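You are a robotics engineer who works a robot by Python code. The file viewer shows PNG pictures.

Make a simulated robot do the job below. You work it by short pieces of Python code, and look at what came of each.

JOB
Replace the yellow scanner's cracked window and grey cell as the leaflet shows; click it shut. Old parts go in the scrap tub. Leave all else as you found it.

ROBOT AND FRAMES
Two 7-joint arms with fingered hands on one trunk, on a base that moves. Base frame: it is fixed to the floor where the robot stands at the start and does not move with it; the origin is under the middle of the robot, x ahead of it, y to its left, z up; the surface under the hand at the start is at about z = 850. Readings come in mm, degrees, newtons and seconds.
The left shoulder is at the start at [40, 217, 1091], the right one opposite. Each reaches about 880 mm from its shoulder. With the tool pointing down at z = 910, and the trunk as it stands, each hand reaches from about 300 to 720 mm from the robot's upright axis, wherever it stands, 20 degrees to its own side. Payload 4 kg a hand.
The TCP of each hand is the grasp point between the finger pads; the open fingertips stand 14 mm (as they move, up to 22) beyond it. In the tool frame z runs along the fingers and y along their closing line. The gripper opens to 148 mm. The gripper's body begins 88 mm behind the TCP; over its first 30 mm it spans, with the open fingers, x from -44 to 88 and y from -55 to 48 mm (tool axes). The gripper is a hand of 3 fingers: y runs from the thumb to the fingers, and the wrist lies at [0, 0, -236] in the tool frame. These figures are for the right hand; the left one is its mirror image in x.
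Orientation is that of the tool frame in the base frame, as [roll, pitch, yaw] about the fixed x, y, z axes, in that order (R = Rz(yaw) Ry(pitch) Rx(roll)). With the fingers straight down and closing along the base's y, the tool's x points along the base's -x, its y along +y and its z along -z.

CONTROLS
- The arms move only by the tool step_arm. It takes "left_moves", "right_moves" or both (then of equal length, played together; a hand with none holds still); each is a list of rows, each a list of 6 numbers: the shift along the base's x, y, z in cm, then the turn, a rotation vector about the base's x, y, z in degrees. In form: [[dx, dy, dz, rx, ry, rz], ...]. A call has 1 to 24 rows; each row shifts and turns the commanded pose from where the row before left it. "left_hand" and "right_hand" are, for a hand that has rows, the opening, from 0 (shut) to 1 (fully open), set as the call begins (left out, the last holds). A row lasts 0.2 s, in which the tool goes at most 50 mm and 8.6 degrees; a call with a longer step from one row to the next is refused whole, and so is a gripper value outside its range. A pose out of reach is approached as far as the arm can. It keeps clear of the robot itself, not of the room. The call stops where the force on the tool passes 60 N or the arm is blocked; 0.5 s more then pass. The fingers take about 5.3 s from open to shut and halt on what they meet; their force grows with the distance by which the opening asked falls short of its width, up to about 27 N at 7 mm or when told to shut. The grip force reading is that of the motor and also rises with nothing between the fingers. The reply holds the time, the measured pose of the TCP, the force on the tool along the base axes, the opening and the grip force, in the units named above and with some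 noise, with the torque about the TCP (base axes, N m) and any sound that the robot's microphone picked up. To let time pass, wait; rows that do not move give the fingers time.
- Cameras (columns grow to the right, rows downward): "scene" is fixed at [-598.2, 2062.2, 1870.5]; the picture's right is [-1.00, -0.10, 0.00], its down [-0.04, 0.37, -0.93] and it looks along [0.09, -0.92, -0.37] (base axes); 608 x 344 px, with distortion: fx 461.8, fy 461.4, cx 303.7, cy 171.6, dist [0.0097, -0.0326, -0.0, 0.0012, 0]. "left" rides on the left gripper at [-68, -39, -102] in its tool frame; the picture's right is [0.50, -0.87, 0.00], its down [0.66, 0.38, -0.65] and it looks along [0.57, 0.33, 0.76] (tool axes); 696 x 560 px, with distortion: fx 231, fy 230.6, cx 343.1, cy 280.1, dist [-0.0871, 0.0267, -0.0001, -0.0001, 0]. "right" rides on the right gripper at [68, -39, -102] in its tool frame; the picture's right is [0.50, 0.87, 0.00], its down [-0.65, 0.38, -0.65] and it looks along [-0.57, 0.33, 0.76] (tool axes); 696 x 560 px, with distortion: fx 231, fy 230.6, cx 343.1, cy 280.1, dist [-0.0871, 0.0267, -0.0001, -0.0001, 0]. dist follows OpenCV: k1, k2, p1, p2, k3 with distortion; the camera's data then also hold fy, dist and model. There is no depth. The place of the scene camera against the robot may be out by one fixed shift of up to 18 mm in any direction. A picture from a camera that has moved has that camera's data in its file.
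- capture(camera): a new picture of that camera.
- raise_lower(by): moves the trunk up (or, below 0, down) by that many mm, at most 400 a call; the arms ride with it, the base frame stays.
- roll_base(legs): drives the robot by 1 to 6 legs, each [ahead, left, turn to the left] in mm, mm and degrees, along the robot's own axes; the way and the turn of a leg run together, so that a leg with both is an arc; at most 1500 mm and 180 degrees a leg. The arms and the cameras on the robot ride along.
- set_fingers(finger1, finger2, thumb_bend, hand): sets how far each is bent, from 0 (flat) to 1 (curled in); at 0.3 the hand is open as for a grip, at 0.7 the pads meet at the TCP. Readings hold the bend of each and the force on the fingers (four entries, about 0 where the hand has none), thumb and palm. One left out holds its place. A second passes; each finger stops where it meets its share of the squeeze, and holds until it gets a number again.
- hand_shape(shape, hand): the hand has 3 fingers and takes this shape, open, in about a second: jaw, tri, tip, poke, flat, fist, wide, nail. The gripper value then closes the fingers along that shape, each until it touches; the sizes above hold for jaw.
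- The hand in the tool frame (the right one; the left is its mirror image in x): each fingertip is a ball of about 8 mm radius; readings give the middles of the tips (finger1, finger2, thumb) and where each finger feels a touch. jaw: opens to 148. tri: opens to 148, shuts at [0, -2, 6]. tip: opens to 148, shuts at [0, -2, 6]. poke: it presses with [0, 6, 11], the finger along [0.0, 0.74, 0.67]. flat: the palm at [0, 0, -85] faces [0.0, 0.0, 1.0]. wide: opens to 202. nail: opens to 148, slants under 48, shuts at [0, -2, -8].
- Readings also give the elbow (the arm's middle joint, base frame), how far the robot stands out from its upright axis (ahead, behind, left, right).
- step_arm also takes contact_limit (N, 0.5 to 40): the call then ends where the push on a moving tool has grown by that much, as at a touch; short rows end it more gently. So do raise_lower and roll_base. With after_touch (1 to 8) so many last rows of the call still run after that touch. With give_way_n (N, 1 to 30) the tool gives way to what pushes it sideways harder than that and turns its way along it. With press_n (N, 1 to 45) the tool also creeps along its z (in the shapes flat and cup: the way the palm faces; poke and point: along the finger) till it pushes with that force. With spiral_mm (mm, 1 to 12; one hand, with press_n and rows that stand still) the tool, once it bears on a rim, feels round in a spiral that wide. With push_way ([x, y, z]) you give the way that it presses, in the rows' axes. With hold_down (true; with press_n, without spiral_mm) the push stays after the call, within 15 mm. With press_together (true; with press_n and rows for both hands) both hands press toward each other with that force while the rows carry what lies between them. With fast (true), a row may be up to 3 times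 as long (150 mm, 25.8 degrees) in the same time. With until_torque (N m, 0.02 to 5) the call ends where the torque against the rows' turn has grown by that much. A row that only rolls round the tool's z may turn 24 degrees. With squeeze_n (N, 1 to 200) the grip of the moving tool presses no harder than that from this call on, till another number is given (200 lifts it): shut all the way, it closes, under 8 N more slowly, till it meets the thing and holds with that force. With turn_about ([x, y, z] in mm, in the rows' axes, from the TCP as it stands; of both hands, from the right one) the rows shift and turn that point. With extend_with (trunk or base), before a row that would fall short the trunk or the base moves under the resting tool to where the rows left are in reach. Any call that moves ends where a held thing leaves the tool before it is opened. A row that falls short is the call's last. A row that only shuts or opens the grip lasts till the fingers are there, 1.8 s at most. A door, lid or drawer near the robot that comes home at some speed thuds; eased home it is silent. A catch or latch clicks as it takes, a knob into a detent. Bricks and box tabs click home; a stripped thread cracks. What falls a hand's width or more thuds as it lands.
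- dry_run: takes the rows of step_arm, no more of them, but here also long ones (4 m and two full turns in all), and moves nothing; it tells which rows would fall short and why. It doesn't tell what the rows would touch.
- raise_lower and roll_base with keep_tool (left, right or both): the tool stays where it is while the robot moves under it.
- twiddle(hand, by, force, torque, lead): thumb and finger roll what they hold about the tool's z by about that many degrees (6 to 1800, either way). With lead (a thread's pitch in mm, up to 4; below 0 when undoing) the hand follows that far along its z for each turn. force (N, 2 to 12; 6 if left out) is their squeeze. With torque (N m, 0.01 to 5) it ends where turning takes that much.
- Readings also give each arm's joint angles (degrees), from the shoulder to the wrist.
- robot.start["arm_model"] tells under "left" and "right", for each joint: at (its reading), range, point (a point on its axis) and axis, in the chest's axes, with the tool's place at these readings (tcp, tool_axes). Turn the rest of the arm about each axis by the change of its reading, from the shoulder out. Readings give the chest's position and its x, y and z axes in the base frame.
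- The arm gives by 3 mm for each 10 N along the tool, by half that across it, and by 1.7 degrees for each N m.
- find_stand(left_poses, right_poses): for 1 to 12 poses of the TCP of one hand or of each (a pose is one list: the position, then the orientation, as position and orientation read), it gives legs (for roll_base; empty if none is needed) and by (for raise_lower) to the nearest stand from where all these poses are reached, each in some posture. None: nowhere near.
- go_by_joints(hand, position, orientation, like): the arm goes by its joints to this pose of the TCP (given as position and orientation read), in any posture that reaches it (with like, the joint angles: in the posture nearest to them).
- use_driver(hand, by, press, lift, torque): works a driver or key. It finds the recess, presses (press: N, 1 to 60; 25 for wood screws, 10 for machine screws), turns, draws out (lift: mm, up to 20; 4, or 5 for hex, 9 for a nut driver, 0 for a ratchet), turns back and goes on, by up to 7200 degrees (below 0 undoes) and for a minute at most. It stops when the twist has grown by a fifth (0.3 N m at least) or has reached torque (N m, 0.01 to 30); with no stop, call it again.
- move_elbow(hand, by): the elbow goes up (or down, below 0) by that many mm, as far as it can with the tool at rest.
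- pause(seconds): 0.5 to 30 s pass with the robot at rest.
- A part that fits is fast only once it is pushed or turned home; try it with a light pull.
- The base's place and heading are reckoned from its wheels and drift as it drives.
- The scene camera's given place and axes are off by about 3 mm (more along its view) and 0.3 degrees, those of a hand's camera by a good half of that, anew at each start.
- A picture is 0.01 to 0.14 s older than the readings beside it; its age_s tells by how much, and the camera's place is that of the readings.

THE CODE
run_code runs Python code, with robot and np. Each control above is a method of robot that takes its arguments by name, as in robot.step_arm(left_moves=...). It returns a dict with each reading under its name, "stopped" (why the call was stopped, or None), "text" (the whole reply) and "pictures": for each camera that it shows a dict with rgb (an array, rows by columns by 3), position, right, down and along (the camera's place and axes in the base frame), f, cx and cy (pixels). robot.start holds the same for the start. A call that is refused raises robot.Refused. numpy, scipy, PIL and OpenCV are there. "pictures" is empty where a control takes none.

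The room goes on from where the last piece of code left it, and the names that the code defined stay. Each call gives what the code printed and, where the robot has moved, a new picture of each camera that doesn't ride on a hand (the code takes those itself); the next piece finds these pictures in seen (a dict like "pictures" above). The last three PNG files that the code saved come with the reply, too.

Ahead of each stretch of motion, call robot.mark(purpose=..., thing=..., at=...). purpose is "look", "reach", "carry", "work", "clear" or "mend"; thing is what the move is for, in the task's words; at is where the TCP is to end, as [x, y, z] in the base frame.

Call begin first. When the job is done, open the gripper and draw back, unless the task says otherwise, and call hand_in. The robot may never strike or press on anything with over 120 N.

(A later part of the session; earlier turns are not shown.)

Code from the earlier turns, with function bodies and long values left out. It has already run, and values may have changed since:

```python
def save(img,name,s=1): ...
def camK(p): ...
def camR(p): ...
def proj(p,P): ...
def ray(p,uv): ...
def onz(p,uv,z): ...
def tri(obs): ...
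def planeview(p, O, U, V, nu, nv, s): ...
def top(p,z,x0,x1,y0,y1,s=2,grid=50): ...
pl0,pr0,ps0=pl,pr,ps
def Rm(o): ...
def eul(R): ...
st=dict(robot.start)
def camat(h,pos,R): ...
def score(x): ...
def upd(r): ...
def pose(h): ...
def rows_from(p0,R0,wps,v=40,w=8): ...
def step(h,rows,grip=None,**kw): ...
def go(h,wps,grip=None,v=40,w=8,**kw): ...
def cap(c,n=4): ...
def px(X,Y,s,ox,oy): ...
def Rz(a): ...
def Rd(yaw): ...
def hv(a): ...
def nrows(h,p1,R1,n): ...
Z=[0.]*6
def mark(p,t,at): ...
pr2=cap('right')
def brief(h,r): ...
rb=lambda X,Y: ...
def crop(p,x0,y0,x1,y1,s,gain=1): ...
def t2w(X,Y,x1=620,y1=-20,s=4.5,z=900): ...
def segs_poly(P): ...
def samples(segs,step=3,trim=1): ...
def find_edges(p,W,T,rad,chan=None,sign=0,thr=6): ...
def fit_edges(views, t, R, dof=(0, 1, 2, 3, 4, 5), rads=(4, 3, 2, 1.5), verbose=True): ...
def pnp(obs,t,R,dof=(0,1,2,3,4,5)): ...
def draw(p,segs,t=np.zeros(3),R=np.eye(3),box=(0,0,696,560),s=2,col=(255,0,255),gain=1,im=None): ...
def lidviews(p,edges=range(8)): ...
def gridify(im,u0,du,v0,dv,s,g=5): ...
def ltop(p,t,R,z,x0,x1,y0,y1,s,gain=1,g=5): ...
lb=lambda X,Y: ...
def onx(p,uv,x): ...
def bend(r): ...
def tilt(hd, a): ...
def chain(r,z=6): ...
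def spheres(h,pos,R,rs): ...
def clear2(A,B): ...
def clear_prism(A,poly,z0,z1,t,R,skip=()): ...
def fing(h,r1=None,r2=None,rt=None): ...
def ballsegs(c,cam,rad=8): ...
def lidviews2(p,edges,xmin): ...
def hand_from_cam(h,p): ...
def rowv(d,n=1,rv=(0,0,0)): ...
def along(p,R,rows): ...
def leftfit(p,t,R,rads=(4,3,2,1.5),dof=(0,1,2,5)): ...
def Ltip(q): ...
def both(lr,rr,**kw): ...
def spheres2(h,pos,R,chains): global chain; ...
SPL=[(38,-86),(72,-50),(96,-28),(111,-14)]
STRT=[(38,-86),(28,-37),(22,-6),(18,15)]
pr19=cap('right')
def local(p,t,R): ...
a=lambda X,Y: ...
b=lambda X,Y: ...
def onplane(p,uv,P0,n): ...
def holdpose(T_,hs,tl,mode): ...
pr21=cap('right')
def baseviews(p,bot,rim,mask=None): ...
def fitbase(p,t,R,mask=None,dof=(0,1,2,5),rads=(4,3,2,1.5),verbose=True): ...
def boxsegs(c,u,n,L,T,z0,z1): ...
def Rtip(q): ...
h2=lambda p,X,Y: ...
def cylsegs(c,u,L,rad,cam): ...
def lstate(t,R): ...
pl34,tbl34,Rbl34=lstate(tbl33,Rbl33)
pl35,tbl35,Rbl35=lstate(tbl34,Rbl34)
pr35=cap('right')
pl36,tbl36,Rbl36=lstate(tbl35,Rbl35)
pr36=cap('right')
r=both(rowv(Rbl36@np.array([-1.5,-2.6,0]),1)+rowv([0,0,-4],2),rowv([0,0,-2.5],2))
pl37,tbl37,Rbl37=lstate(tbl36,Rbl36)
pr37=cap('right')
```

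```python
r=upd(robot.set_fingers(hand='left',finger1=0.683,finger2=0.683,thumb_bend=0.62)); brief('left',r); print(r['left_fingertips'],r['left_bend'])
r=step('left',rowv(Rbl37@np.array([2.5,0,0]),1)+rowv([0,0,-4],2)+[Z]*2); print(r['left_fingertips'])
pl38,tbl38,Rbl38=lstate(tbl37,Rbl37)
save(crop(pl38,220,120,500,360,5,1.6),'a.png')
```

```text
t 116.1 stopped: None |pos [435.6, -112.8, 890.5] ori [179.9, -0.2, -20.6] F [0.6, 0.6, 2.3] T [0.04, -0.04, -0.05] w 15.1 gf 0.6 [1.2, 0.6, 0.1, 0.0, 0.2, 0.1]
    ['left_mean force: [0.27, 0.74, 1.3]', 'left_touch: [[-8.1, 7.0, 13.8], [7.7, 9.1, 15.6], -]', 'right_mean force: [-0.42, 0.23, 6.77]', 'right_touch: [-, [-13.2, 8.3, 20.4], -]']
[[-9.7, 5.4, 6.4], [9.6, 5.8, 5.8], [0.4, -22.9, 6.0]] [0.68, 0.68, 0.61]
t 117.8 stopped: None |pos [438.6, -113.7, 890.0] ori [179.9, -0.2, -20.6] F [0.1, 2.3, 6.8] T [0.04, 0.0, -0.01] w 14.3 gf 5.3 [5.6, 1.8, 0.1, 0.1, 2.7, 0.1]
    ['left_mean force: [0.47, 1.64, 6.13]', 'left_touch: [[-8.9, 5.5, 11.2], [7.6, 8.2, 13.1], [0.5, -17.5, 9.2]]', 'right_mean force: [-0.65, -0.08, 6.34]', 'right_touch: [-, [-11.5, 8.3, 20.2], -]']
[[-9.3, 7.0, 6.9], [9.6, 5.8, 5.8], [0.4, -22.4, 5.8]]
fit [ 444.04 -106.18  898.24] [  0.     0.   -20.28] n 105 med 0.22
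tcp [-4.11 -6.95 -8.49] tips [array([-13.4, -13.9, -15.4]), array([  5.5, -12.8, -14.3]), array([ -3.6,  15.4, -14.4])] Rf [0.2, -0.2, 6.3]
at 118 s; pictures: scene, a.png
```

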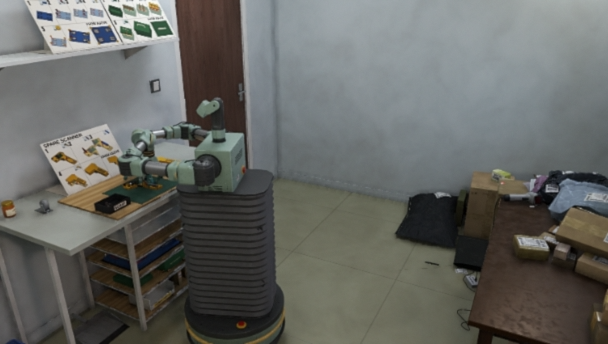

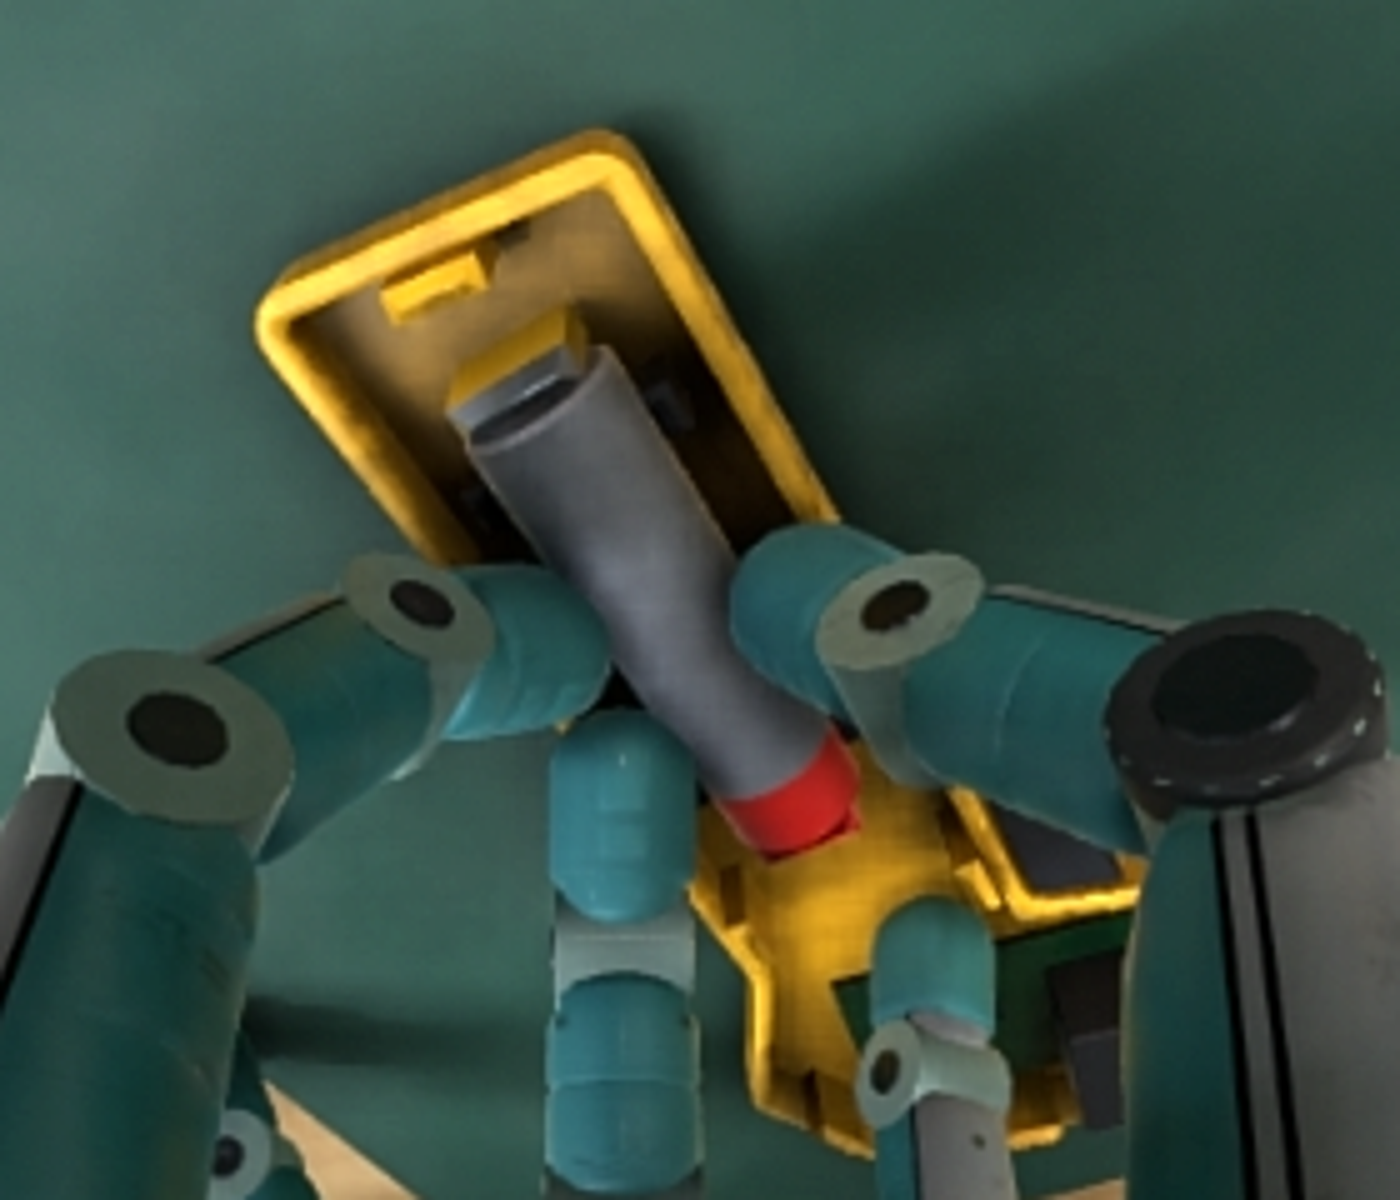

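```python
r=step('left',rowv(Rbl38@np.array([1,0.8,-3.5]),2)); print(r['left_fingertips'])
r=upd(robot.set_fingers(hand='left',thumb_bend=0.72)); brief('left',r); print(r['left_fingertips'],r['left_bend'])
pl39,tbl39,Rbl39=lstate(tbl38,Rbl38)
save(crop(pl39,220,120,500,360,5,1.6),'a.png')
```

```text
t 118.5 stopped: None |pos [437.1, -114.4, 888.3] ori [179.5, -0.1, -20.8] F [-3.4, 1.0, 12.6] T [-0.04, 0.12, 0.01] w 14.8 gf 8.4 [12.2, 4.1, 0.0, 0.0, 1.0, 0.0]
    ['left_touch: [[-9.1, 5.5, 11.3], [9.2, 5.3, 11.2], [-1.8, -21.3, 10.9]]', 'right_touch: [-, [-12.7, 8.0, 19.8], -]']
[[-9.0, 5.3, 5.8], [9.1, 4.7, 5.9], [0.0, -23.8, 5.4]]
t 119.4 stopped: None |pos [439.4, -112.8, 888.8] ori [179.9, -0.2, -20.5] F [-1.9, 3.9, 12.8] T [0.06, 0.01, 0.02] w 13.8 gf 10.4 [8.9, 6.0, 0.0, 0.1, 6.0, 0.0]
    ['left_mean force: [-2.57, 2.57, 13.28]', 'left_touch: [[-9.6, 5.6, 11.9], [9.1, 8.3, 12.4], [0.3, -17.5, 9.4]]', 'right_mean force: [0.17, -0.37, 6.05]', 'right_touch: [-, [-12.1, 8.1, 19.8], -]']
[[-8.8, 6.3, 6.2], [9.5, 6.3, 6.0], [0.4, -21.1, 5.9]] [0.68, 0.68, 0.64]
fit [ 443.76 -106.    897.68] [  0.     0.   -20.22] n 109 med 0.28
tcp [-3.83 -6.39 -9.11] tips [array([-12.7, -12.7, -15.3]), array([  5.6, -12.8, -15.1]), array([ -3.3,  14.7, -15.1])] Rf [-0.4, -0.5, 6.1]
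at 119 s; pictures: scene, a.png
```

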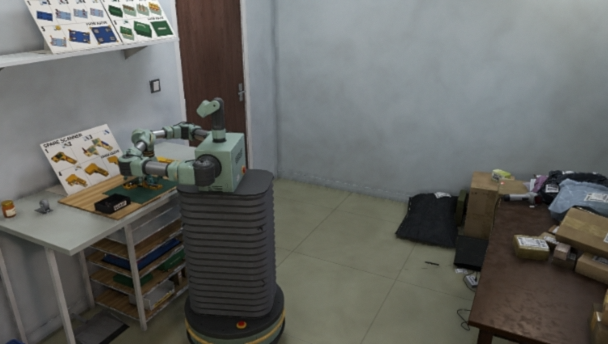

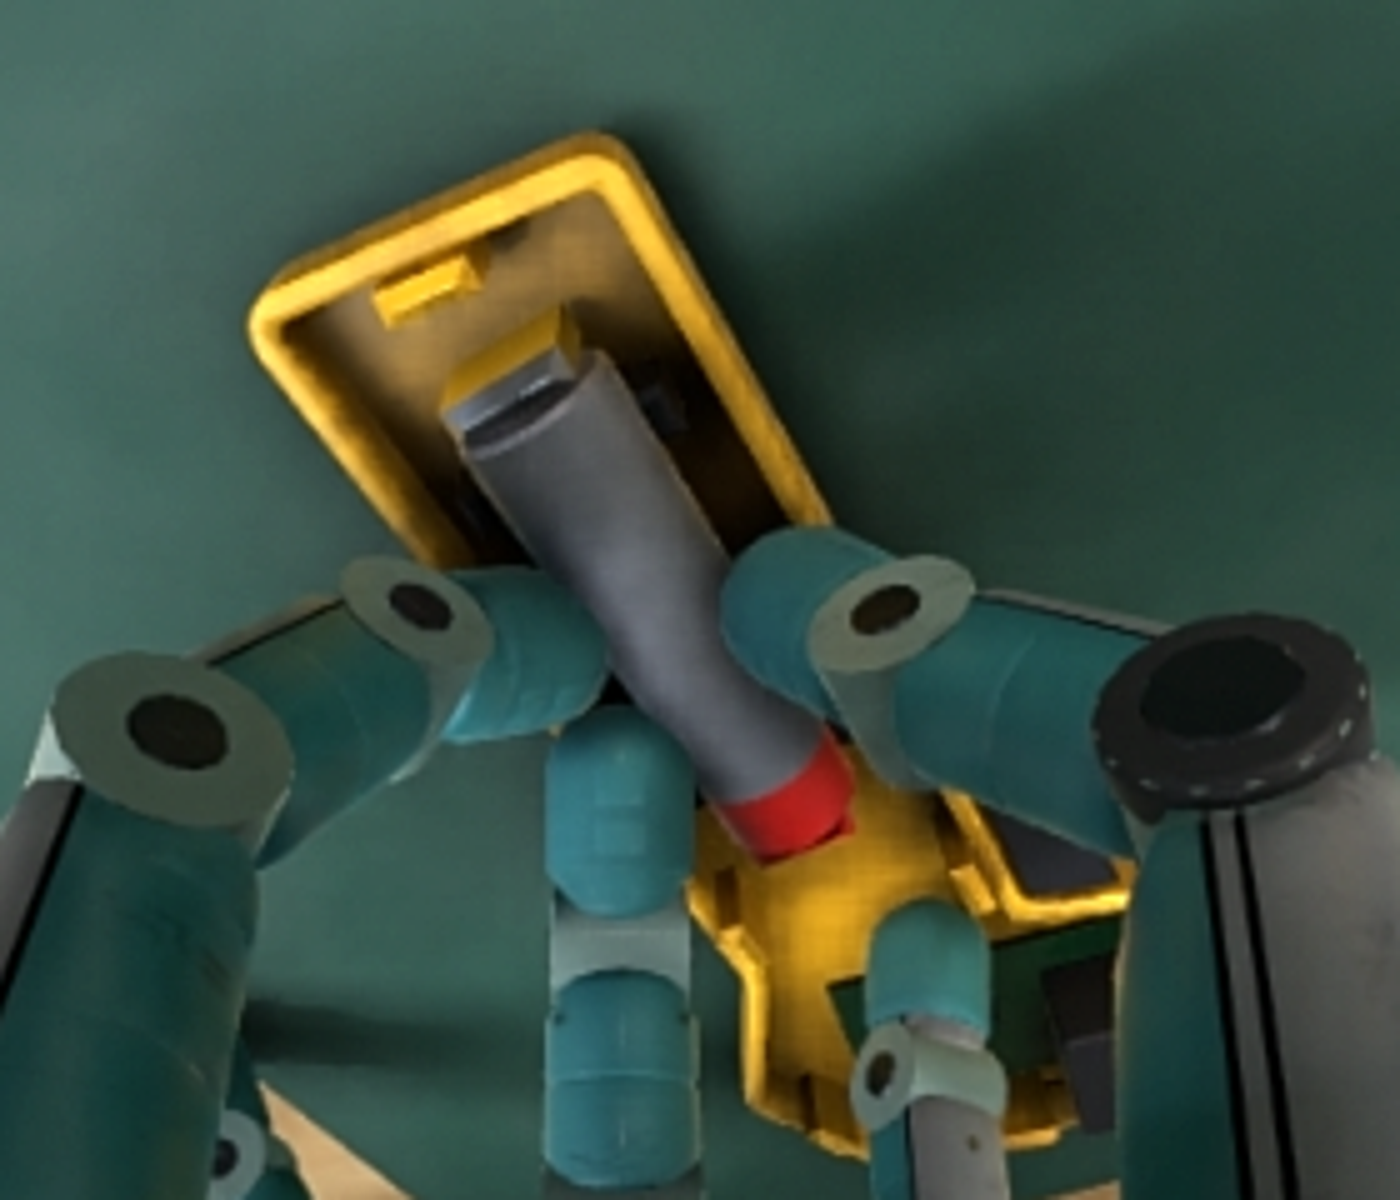

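```python
mark('work','the grey cell',pose('left')[0]+[0,0,20])
r=step('left',rowv(Rbl39@np.array([-1.5,0.8,5.5]),3)+[Z]*2); print(r['left_fingertips'])
pl40,tbl40,Rbl40=lstate(tbl39,Rbl39)
save(crop(pl40,220,120,500,360,5,1.6),'a.png')
```

```text
t 120.5 stopped: None |pos [438.1, -111.6, 890.2] ori [180.0, -0.2, -20.6] F [-0.1, 1.5, 3.9] T [0.05, 0.0, 0.0] w 14.3 gf 4.6 [2.4, 3.5, 0.0, 0.0, 2.3, 0.0]
    ['left_mean force: [-0.2, 2.3, 4.92]', 'left_touch: [[-9.3, 3.9, 10.5], [8.9, 7.7, 12.5], [0.6, -16.1, 10.6]]', 'right_mean force: [-0.49, 0.1, 7.03]', 'right_touch: [-, [-11.5, 7.6, 20.1], -]']
[[-9.0, 7.0, 6.0], [9.8, 7.3, 7.2], [0.1, -21.0, 6.6]]
fit [ 444.12 -106.32  897.73] [  0.     0.   -20.28] n 108 med 0.24
tcp [-4.39 -6.11 -8.25] tips [array([-13.4, -13.1, -14.2]), array([  5.4, -13.5, -15.4]), array([ -4.1,  14.9, -14.9])] Rf [-0.7, 0.3, 6.7]
at 121 s; pictures: scene, a.png
```

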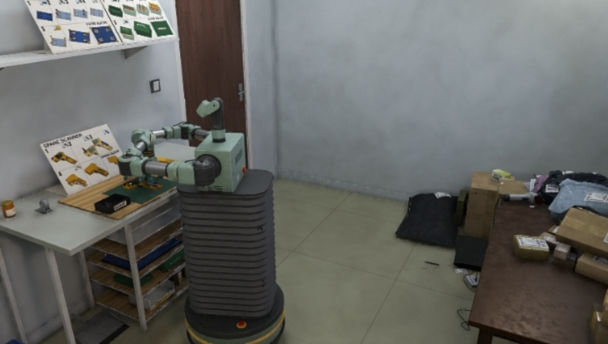

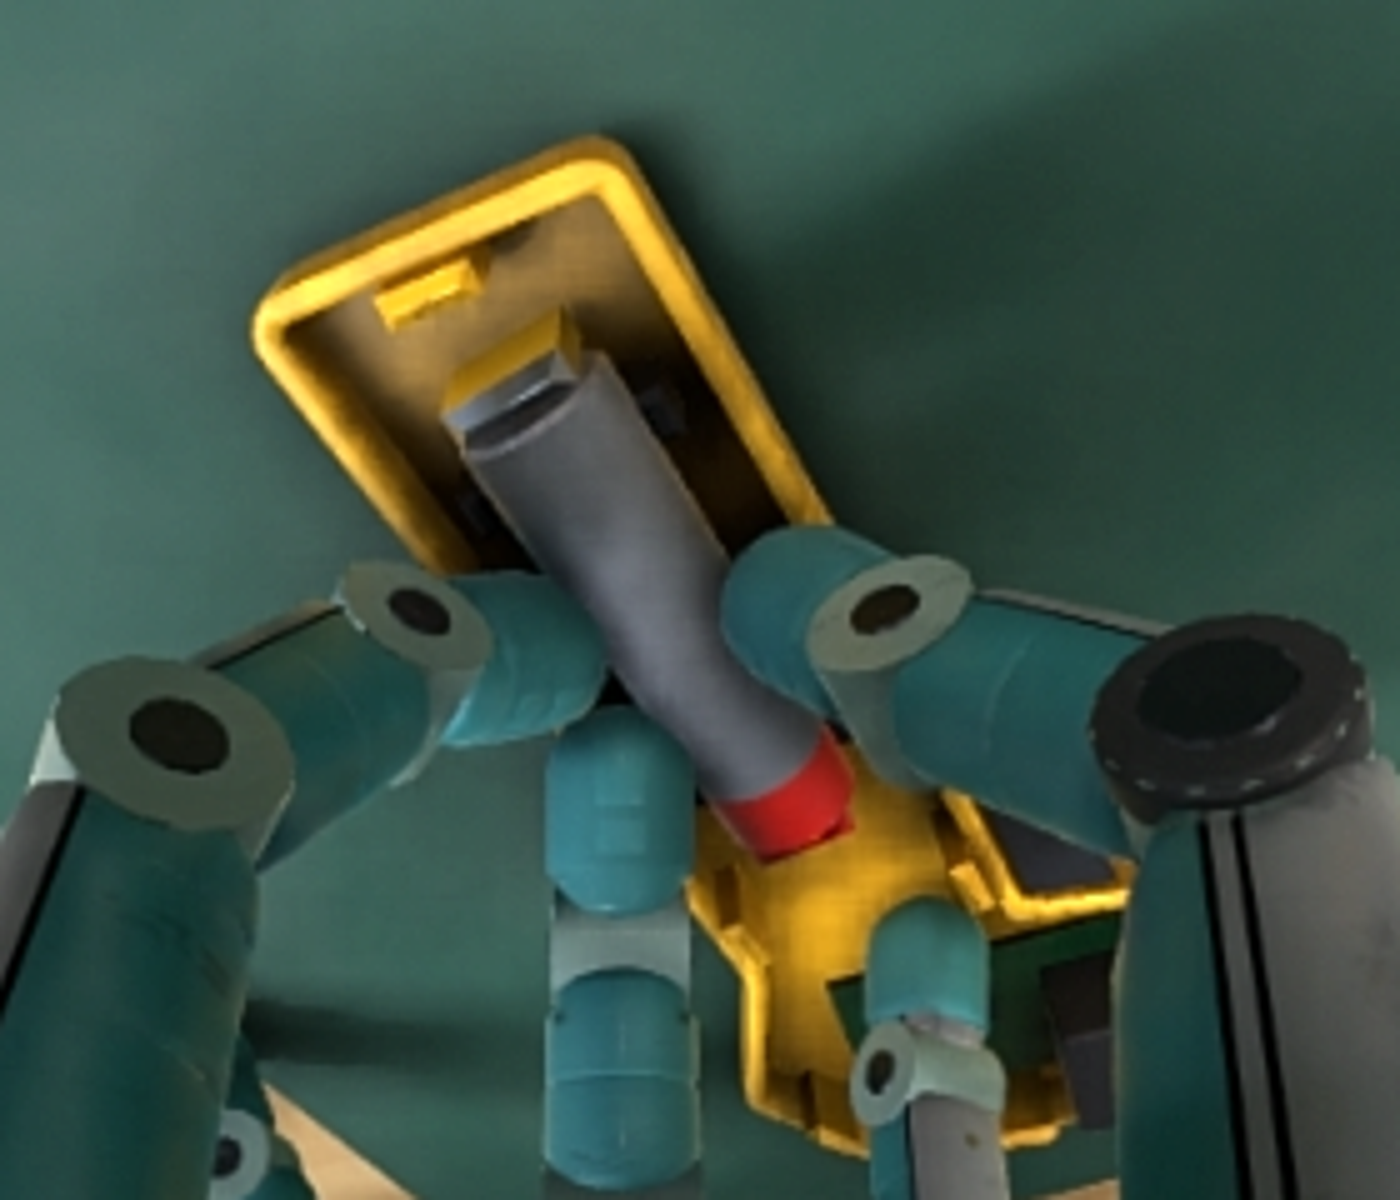

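```python
r=upd(robot.set_fingers(hand='left',thumb_bend=0.75)); brief('left',r); print(r['left_fingertips'],r['left_bend'])
pl41,tbl41,Rbl41=lstate(tbl40,Rbl40)
```

```text
t 121.4 stopped: None |pos [438.3, -112.0, 889.7] ori [180.0, -0.2, -20.5] F [1.0, 2.8, 5.0] T [0.07, -0.05, -0.03] w 13.3 gf 5.8 [1.9, 3.8, 0.0, 0.0, 5.1, 0.0]
    ['left_mean force: [0.49, 2.45, 4.89]', 'left_touch: [[-9.2, 2.6, 10.5], [8.6, 6.5, 13.0], [-0.6, -15.0, 9.0]]', 'right_mean force: [-0.86, 0.21, 6.6]', 'right_touch: [-, [-12.4, 7.9, 19.8], -]']
[[-8.5, 8.2, 6.8], [9.8, 7.3, 7.2], [0.4, -19.4, 6.2]] [0.68, 0.67, 0.65]
fit [ 444.07 -106.39  897.81] [  0.     0.   -20.17] n 108 med 0.26
tcp [-4.35 -5.36 -7.81] tips [array([-12.9, -13.5, -14.6]), array([  5.4, -12.8, -14.9]), array([ -3.8,  14. , -14.1])] Rf [-1.1, -0.1, 6.6]
at 121 s; pictures: scene
```

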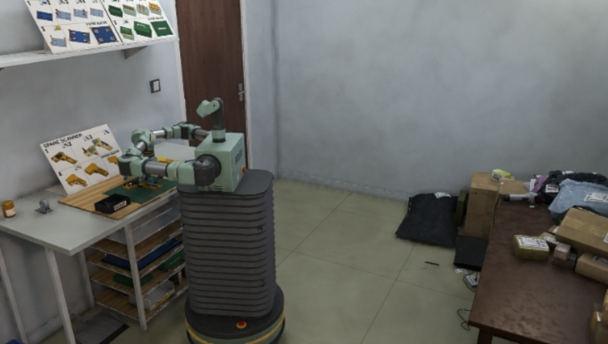

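```python
r=step('left',rowv(Rbl39@np.array([0,1.8,2.5]),2)); print(r['left_fingertips'])
r=upd(robot.set_fingers(hand='left',thumb_bend=0.75)); brief('left',r); print(r['left_fingertips'],r['left_bend'])
pl42,tbl42,Rbl42=lstate(tbl41,Rbl41)
save(crop(pl42,220,120,500,360,5,1.6),'a.png')
```

```text
t 122.4 stopped: None |pos [437.8, -110.4, 890.9] ori [179.9, -0.2, -20.6] F [-1.1, 0.2, 1.3] T [0.0, 0.03, 0.0] w 13.4 gf 2.4 [1.3, 1.9, 0.0, 0.1, 2.2, 0.1]
    ['left_touch: [[-9.4, 3.1, 11.3], [8.8, 6.7, 12.9], [-0.4, -12.6, 11.0]]', 'right_touch: [-, [-13.4, 7.6, 20.0], -]']
[[-8.5, 8.2, 6.8], [10.2, 9.5, 7.6], [-0.3, -20.2, 7.6]]
t 123.3 stopped: None |pos [439.1, -110.6, 892.3] ori [180.0, -0.2, -20.5] F [-0.2, 2.1, 3.3] T [0.01, 0.01, 0.02] w 12.5 gf 4.3 [2.6, 3.1, 0.1, 0.0, 4.3, 0.1]
    ['left_mean force: [-0.05, 1.91, 2.1]', 'left_touch: [[-7.8, 5.8, 12.4], [9.4, 9.4, 12.8], [-0.1, -11.1, 10.9]]', 'right_mean force: [-0.53, -0.4, 7.02]', 'right_touch: [-, [-12.0, 8.1, 19.8], -]']
[[-8.1, 9.3, 7.7], [10.3, 10.0, 7.2], [-0.8, -16.3, 7.5]] [0.67, 0.66, 0.67]
fit [ 443.45 -107.57  898.16] [  0.     0.   -20.06] n 115 med 0.23
tcp [-3.48 -3.2  -6.66] tips [array([-11.7, -12.5, -14.3]), array([  6.7, -13.3, -13.8]), array([ -4.1,  13.1, -14.2])] Rf [0.5, -0.5, 6.9]
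at 123 s; pictures: scene, a.png
```

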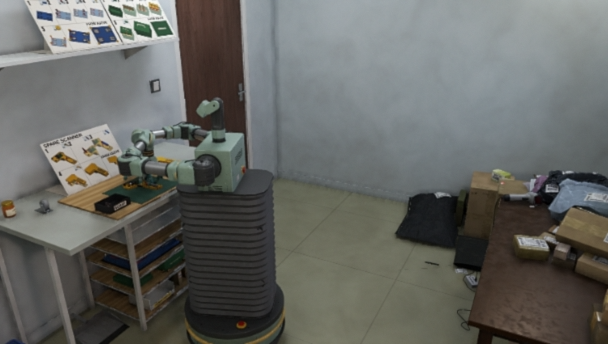

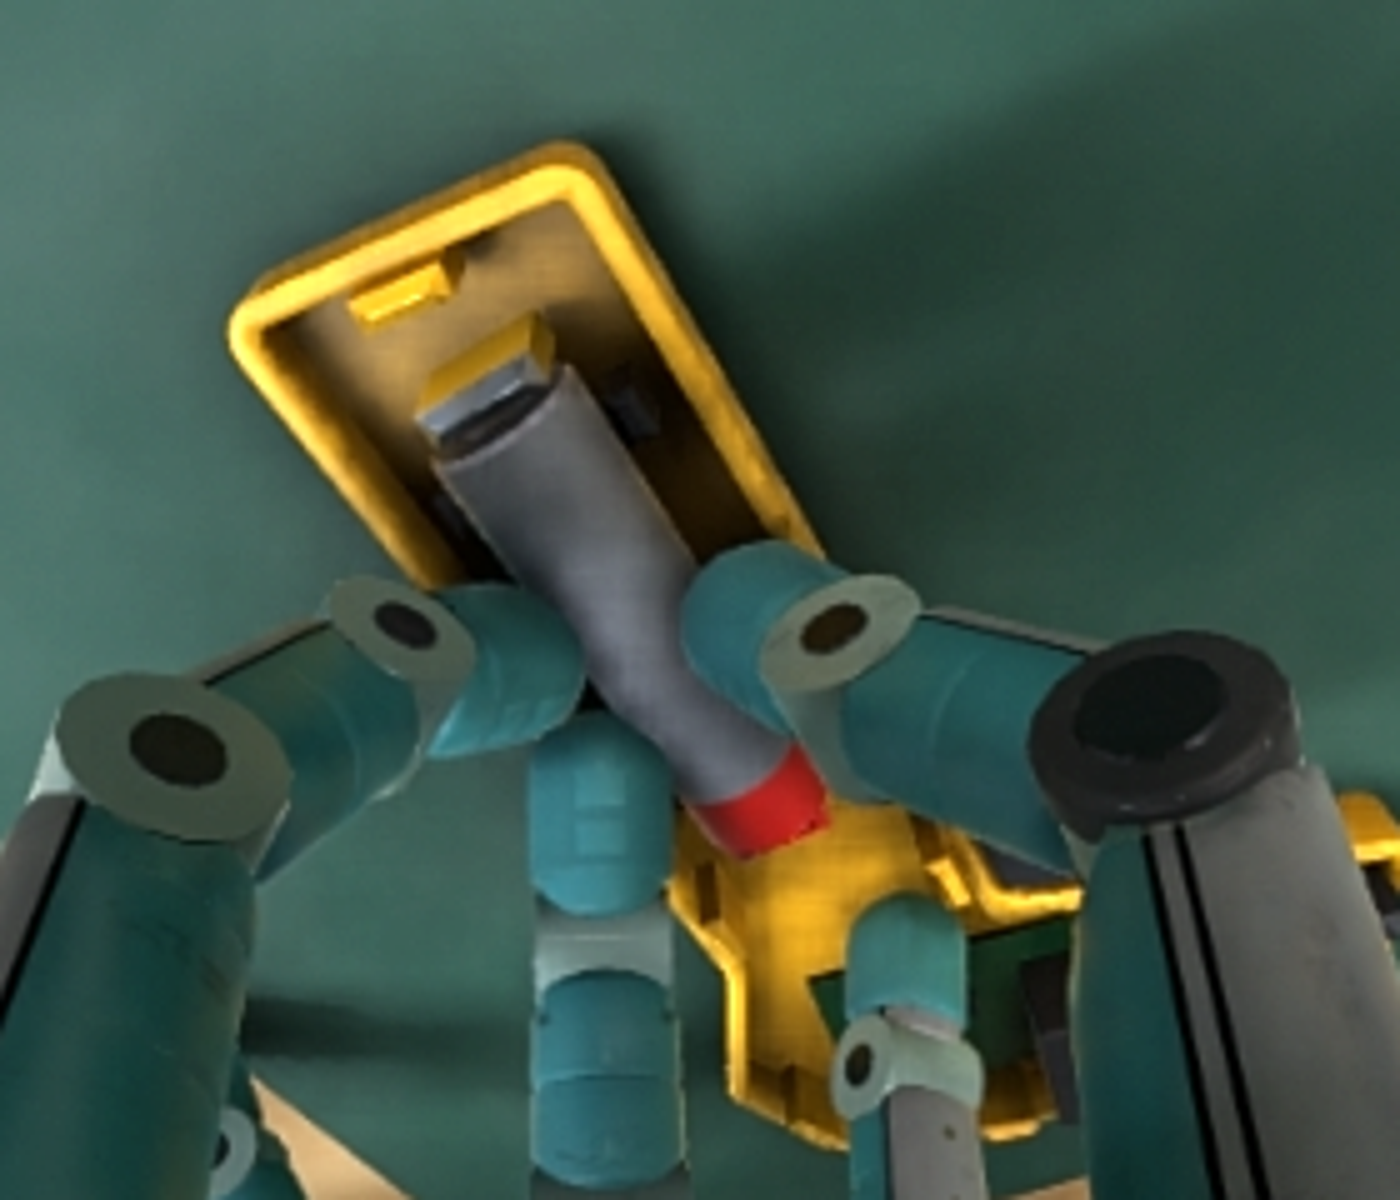

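```python
r=step('left',rowv(Rbl39@np.array([0,1,4]),2)+rowv([0,0,6],2)); print(r['left_fingertips'])
pl43,tbl43,Rbl43=lstate(tbl42,Rbl42); pr43=cap('right')
save(crop(pl43,220,120,500,360,5,1.6),'a.png'); save(crop(pr43,320,200,520,360,6,1.8),'b.png')
```

```text
t 125.1 stopped: stopped in row 4 (left hand): the held thing left the tool; the commanded pose is now the measured one |pos [440.0, -111.2, 899.9] ori [179.9, -0.2, -20.6] F [0.1, -0.5, -0.3] T [0.01, -0.03, 0.0] w 4.6 gf 0.0 [0.0, 0.0, 0.1, 0.1, 0.0, 0.1]
    ['right_touch: [-, [-11.3, 8.0, 21.1], -]', 'stopped in row 4 (left hand): the held thing left the tool; the commanded pose is now the measured one']
[[-7.3, 8.5, 7.6], [12.3, 11.0, 9.4], [-0.1, -8.4, 4.9]]
fit [ 444.78 -106.83  898.12] [  0.     0.   -20.14] n 133 med 0.2
tcp [-3.32 -2.86  1.98] tips [array([-10.7, -11.3,  -5.6]), array([  8.9, -14. ,  -7.3]), array([-3.4,  5.5, -3. ])] Rf [-0.6, 0.0, 3.1]
at 125 s; pictures: scene, a.png, b.png
```

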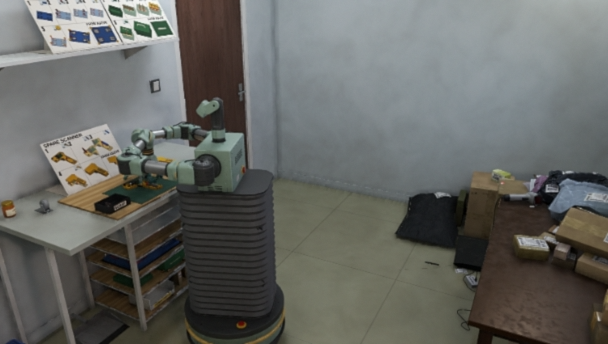

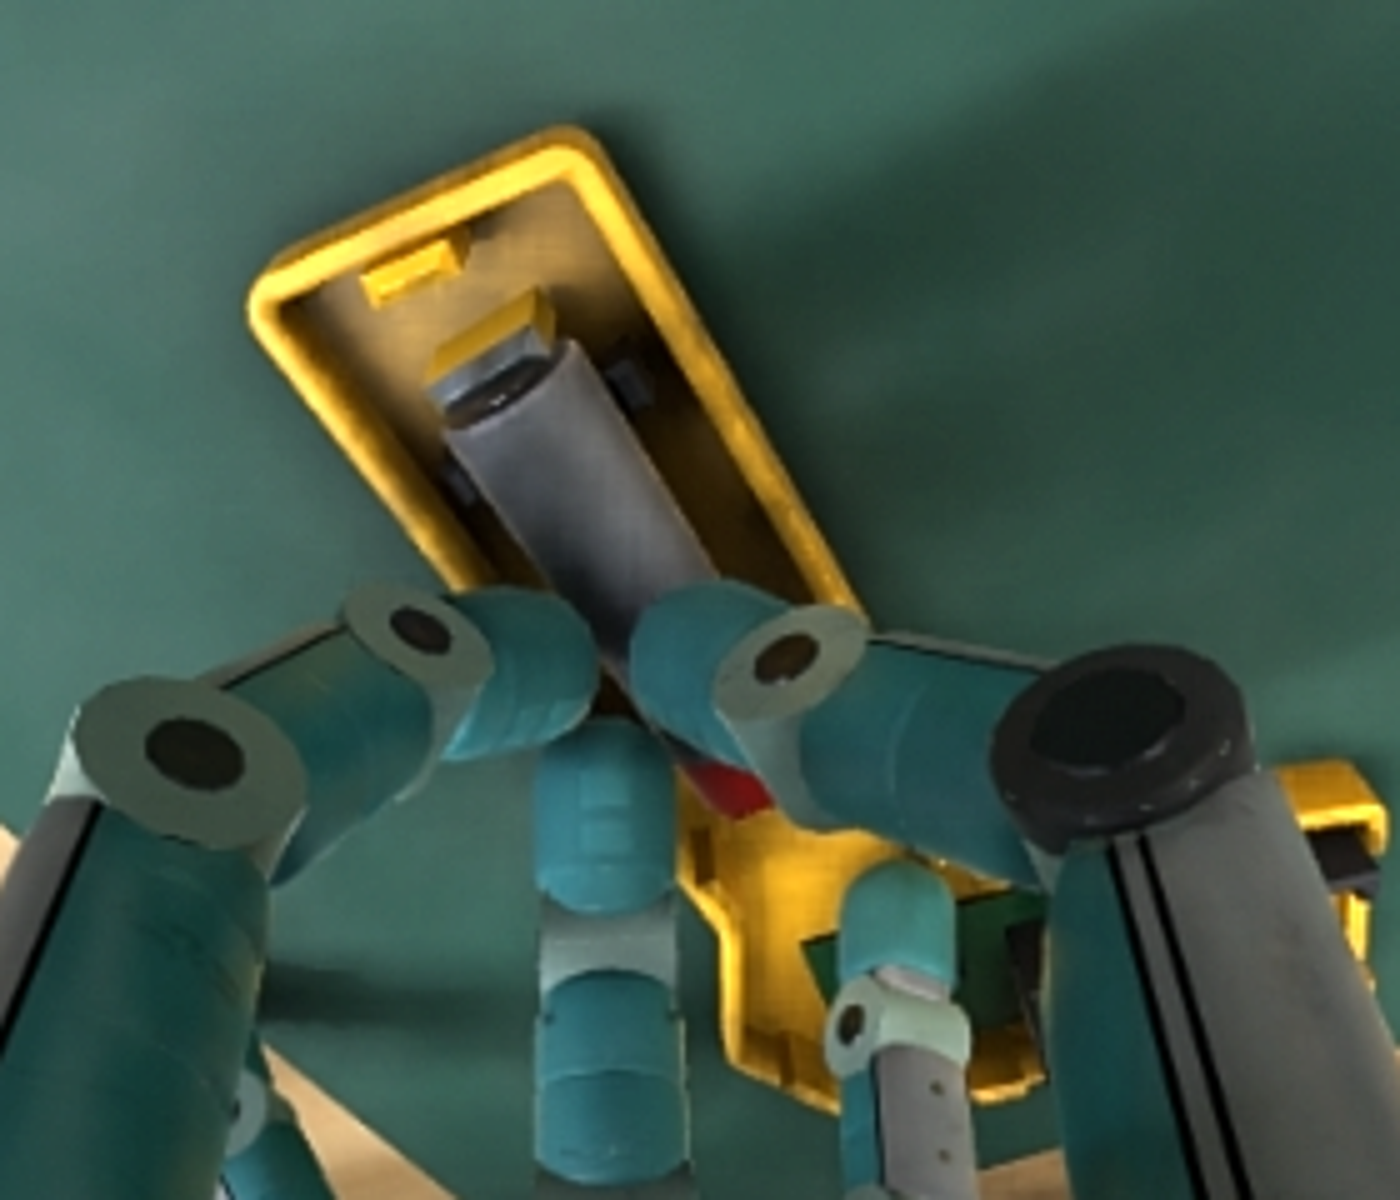

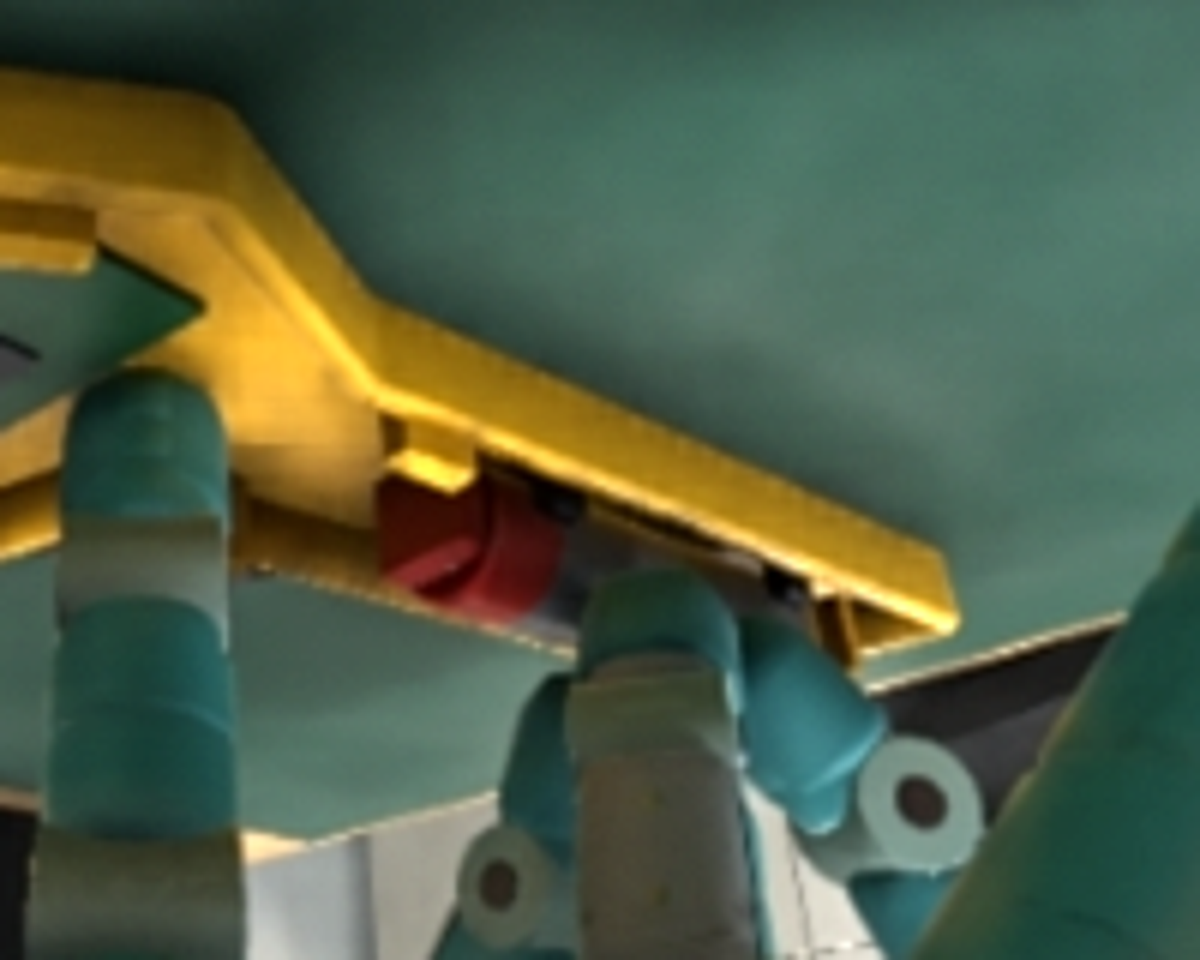

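```python
w1=tri([(pr0,px(430,310,5,200,60)),h2(pr2,900,123),h2(pr21,944,575)]); w2=tri([(pr0,px(585,148,5,200,60)),h2(pr19,1072,742)]); print(w1,w2)
NW=(w1[0]+w2[0])/2; d=w1[0]-w2[0]; NWh=np.degrees(np.arctan2(d[1],d[0])); print(NW,NWh,np.linalg.norm(d))
pR,RR=pose('right')
wp=[(pR+hv(-76)*3+[0,0,24],RR,9),(pR+hv(-90)*40+[0,0,60],RR,25),(NW+[55,30,75],Rd(105),30)]
rr=rows_from(pR,RR,wp); pL,RL0=pose('left')
print([float(clear2(spheres2('right',p,R,[SPL,STRT,SPL]),spheres('left',pL+[0,0,10],RL0,[12]*3))[0]) for p,R in along(pR,RR,rr)])
print(clear2(spheres2('right',wp[-1][0],wp[-1][1],[SPL,STRT,SPL]),spheres('left',pL+[0,0,10],RL0,[82]*3)),clear2(spheres('right',wp[-1][0],wp[-1][1],[82]*3),spheres('left',pL+[0,0,10],RL0,[82]*3)))
```

```text
(array([ 367.7 , -313.12,  889.44]), [array([-1.1,  0.7]), array([ 3.1, -1.5]), array([-0.5, -1. ])]) (array([ 328.65, -297.58,  890.1 ]), [array([ 0. , -0.6]), array([-0.5,  0.1])])
[ 348.17 -305.35  889.77] -21.70766556127173 42.04168398295753
[16.3, 18.4, 20.2, 24.3, 26.4, 30.4, 25.7, 39.5, 50.5, 51.5, 57.4]
(np.float64(57.4), np.int64(147), np.int64(147)) (np.float64(57.4), np.int64(147), np.int64(147))
at 125 s; pictures: none, as the robot has not moved
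```

```python
import inspect
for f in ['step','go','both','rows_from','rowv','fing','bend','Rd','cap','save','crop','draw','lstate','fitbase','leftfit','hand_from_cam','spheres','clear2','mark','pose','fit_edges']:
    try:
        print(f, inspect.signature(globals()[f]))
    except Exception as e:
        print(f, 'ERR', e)
print(pose('left'), pose('right'))
print(st.keys() if isinstance(st,dict) else type(st))
print(np.round(rr,2))
pl=cap('left'); pr=cap('right')
save(pl['rgb'],'l.png',1.5); save(pr['rgb'],'r.png',1.5)
```

```text
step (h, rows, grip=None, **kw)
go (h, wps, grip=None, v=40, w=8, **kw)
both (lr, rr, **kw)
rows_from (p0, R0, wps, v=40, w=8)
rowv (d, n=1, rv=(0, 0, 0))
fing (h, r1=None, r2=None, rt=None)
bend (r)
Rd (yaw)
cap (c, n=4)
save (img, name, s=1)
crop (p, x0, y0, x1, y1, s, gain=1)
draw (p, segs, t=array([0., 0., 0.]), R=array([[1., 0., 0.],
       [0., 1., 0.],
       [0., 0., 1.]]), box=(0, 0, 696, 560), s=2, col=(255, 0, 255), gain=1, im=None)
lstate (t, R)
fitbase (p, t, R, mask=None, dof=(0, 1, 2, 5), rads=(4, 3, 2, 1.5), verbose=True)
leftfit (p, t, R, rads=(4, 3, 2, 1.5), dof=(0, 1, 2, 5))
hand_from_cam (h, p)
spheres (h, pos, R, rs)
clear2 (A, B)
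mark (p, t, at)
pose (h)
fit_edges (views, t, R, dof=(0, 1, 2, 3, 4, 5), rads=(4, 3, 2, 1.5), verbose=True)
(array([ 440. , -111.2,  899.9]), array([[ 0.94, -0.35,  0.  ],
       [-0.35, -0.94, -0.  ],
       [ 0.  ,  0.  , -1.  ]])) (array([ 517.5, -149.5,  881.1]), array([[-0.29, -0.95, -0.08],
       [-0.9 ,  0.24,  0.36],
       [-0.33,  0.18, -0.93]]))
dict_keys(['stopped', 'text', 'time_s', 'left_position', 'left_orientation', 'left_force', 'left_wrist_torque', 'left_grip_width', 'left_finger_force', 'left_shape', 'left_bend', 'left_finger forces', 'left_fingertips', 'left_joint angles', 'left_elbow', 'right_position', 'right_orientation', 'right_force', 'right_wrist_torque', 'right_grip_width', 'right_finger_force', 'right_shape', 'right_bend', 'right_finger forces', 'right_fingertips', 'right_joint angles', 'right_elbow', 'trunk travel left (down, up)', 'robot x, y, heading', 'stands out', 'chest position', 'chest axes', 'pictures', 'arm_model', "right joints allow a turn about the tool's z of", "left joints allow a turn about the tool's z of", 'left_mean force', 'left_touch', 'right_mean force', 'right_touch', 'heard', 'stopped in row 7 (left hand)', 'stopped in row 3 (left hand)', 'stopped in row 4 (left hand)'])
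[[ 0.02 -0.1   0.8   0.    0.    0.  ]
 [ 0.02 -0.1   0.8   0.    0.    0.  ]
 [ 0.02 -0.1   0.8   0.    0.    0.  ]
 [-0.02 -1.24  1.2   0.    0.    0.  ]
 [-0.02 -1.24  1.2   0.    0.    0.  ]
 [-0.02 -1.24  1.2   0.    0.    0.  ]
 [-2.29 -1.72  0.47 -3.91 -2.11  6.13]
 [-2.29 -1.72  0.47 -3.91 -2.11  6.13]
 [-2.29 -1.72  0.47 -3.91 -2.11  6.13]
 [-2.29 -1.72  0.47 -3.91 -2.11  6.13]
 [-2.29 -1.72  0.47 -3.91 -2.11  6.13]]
at 125 s; pictures: l.png, r.png
```

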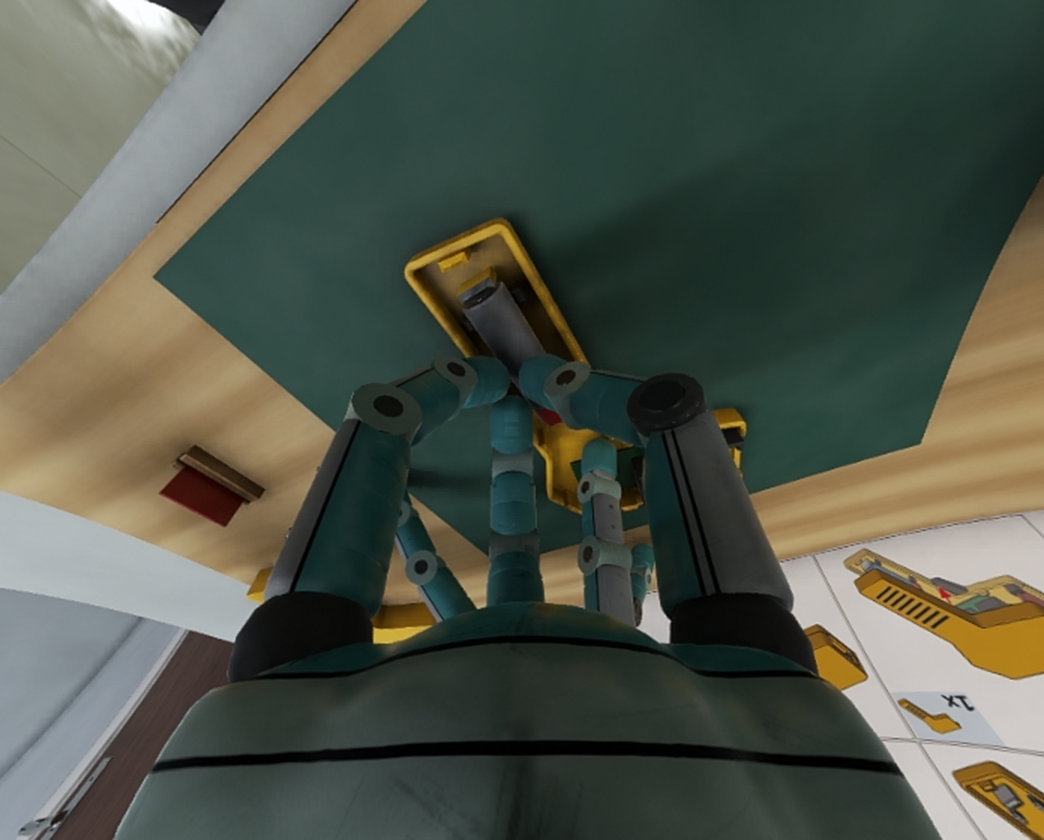

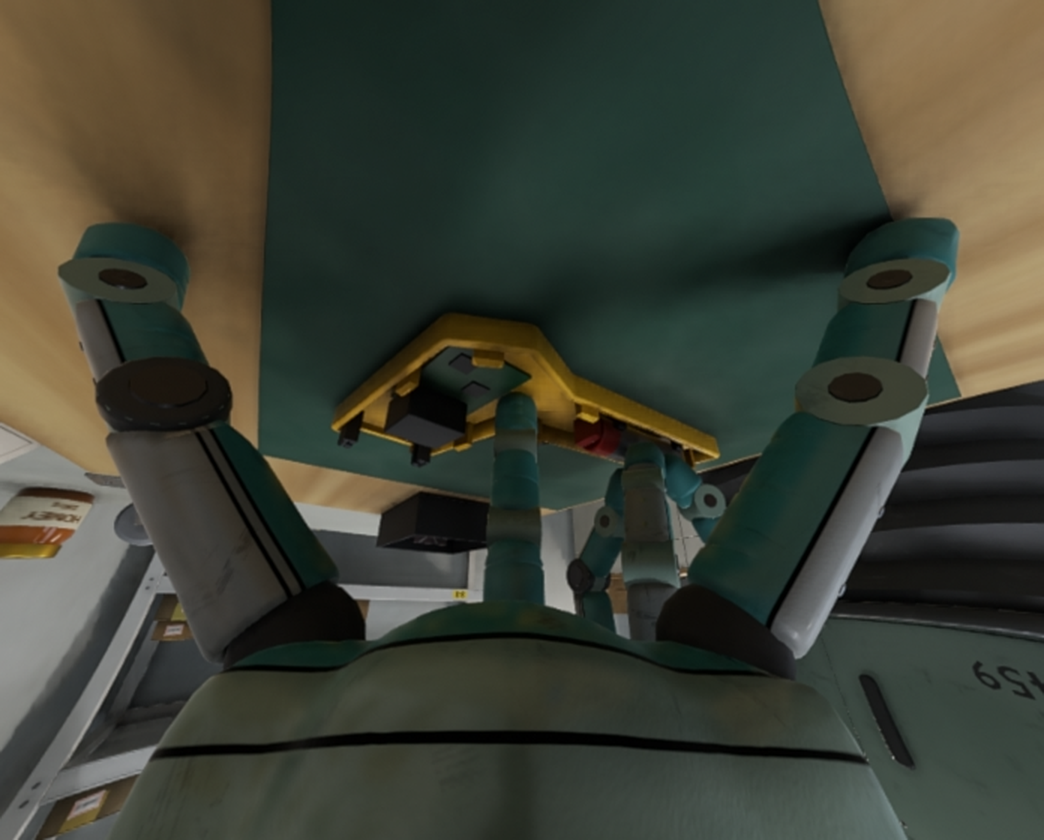

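```python
pr=cap('right',8); pl=cap('left',8); ps=cap('scene',8)
a=crop(pr,240,310,340,380,9,gain=2.5)
print(type(a))
save(a,'a.png')
save(crop(pl,255,135,415,300,6,gain=1.5),'b.png')
save(crop(pr,360,250,500,340,7,gain=1.8),'c.png')
print(st['text'])
```

```text
<class 'numpy.ndarray'>
time_s: 125.1
left_position: [440.0, -111.2, 899.9]
left_orientation: [179.9, -0.2, -20.6]
left_force: [0.1, -0.5, -0.3]
left_wrist_torque: [0.01, -0.03, 0.0]
left_grip_width: 4.6
left_finger_force: 0.0
left_shape: fingers
left_bend: [0.68, 0.65, 0.68]
left_finger forces: [0.0, 0.0, 0.1, 0.1, 0.0, 0.1]
left_fingertips: [[-7.3, 8.5, 7.6], [12.3, 11.0, 9.4], [-0.1, -8.4, 4.9]]
left_joint angles: [91.8, -2.9, -83.3, 86.7, -129.2, 118.8, 119.0]
left_elbow: [405.7, 168.4, 1108.2]
right_position: [517.5, -149.5, 881.1]
right_orientation: [169.0, 19.1, -107.9]
right_force: [-0.6, 0.0, 3.1]
right_wrist_torque: [0.02, 0.03, 0.0]
right_grip_width: 178.2
right_finger_force: 1.1
right_shape: fingers
right_bend: [0.01, 0.6, 0.12]
right_finger forces: [0.0, 2.8, 0.0, 0.0, 0.0, 0.0]
right_fingertips: [[96.8, 56.5, -14.0], [-13.4, 9.4, 14.3], [0.3, -110.9, -13.2]]
right_touch: [-, [-11.3, 8.0, 21.1], -]
right_joint angles: [87.2, 40.6, -83.2, 92.4, -104.7, 97.5, 37.4]
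right_elbow: [335.0, -433.3, 1077.8]
left joints allow a turn about the tool's z of: [300.0, -70.0]
trunk travel left (down, up): [-261.0, 245.0]
robot x, y, heading: [-1.7, 1.1, -0.2]
stands out: [637.0, 276.0, 276.0, 504.0]
chest position: [6.2, -1.9, 1090.1]
chest axes: [[1.0, 0.0, -0.0047], [0.0, 1.0, 0.0015], [0.0047, -0.0015, 1.0]]
stopped in row 4 (left hand): the held thing left the tool; the commanded pose is now the measured one
at 125 s; pictures: a.png, b.png, c.png
```

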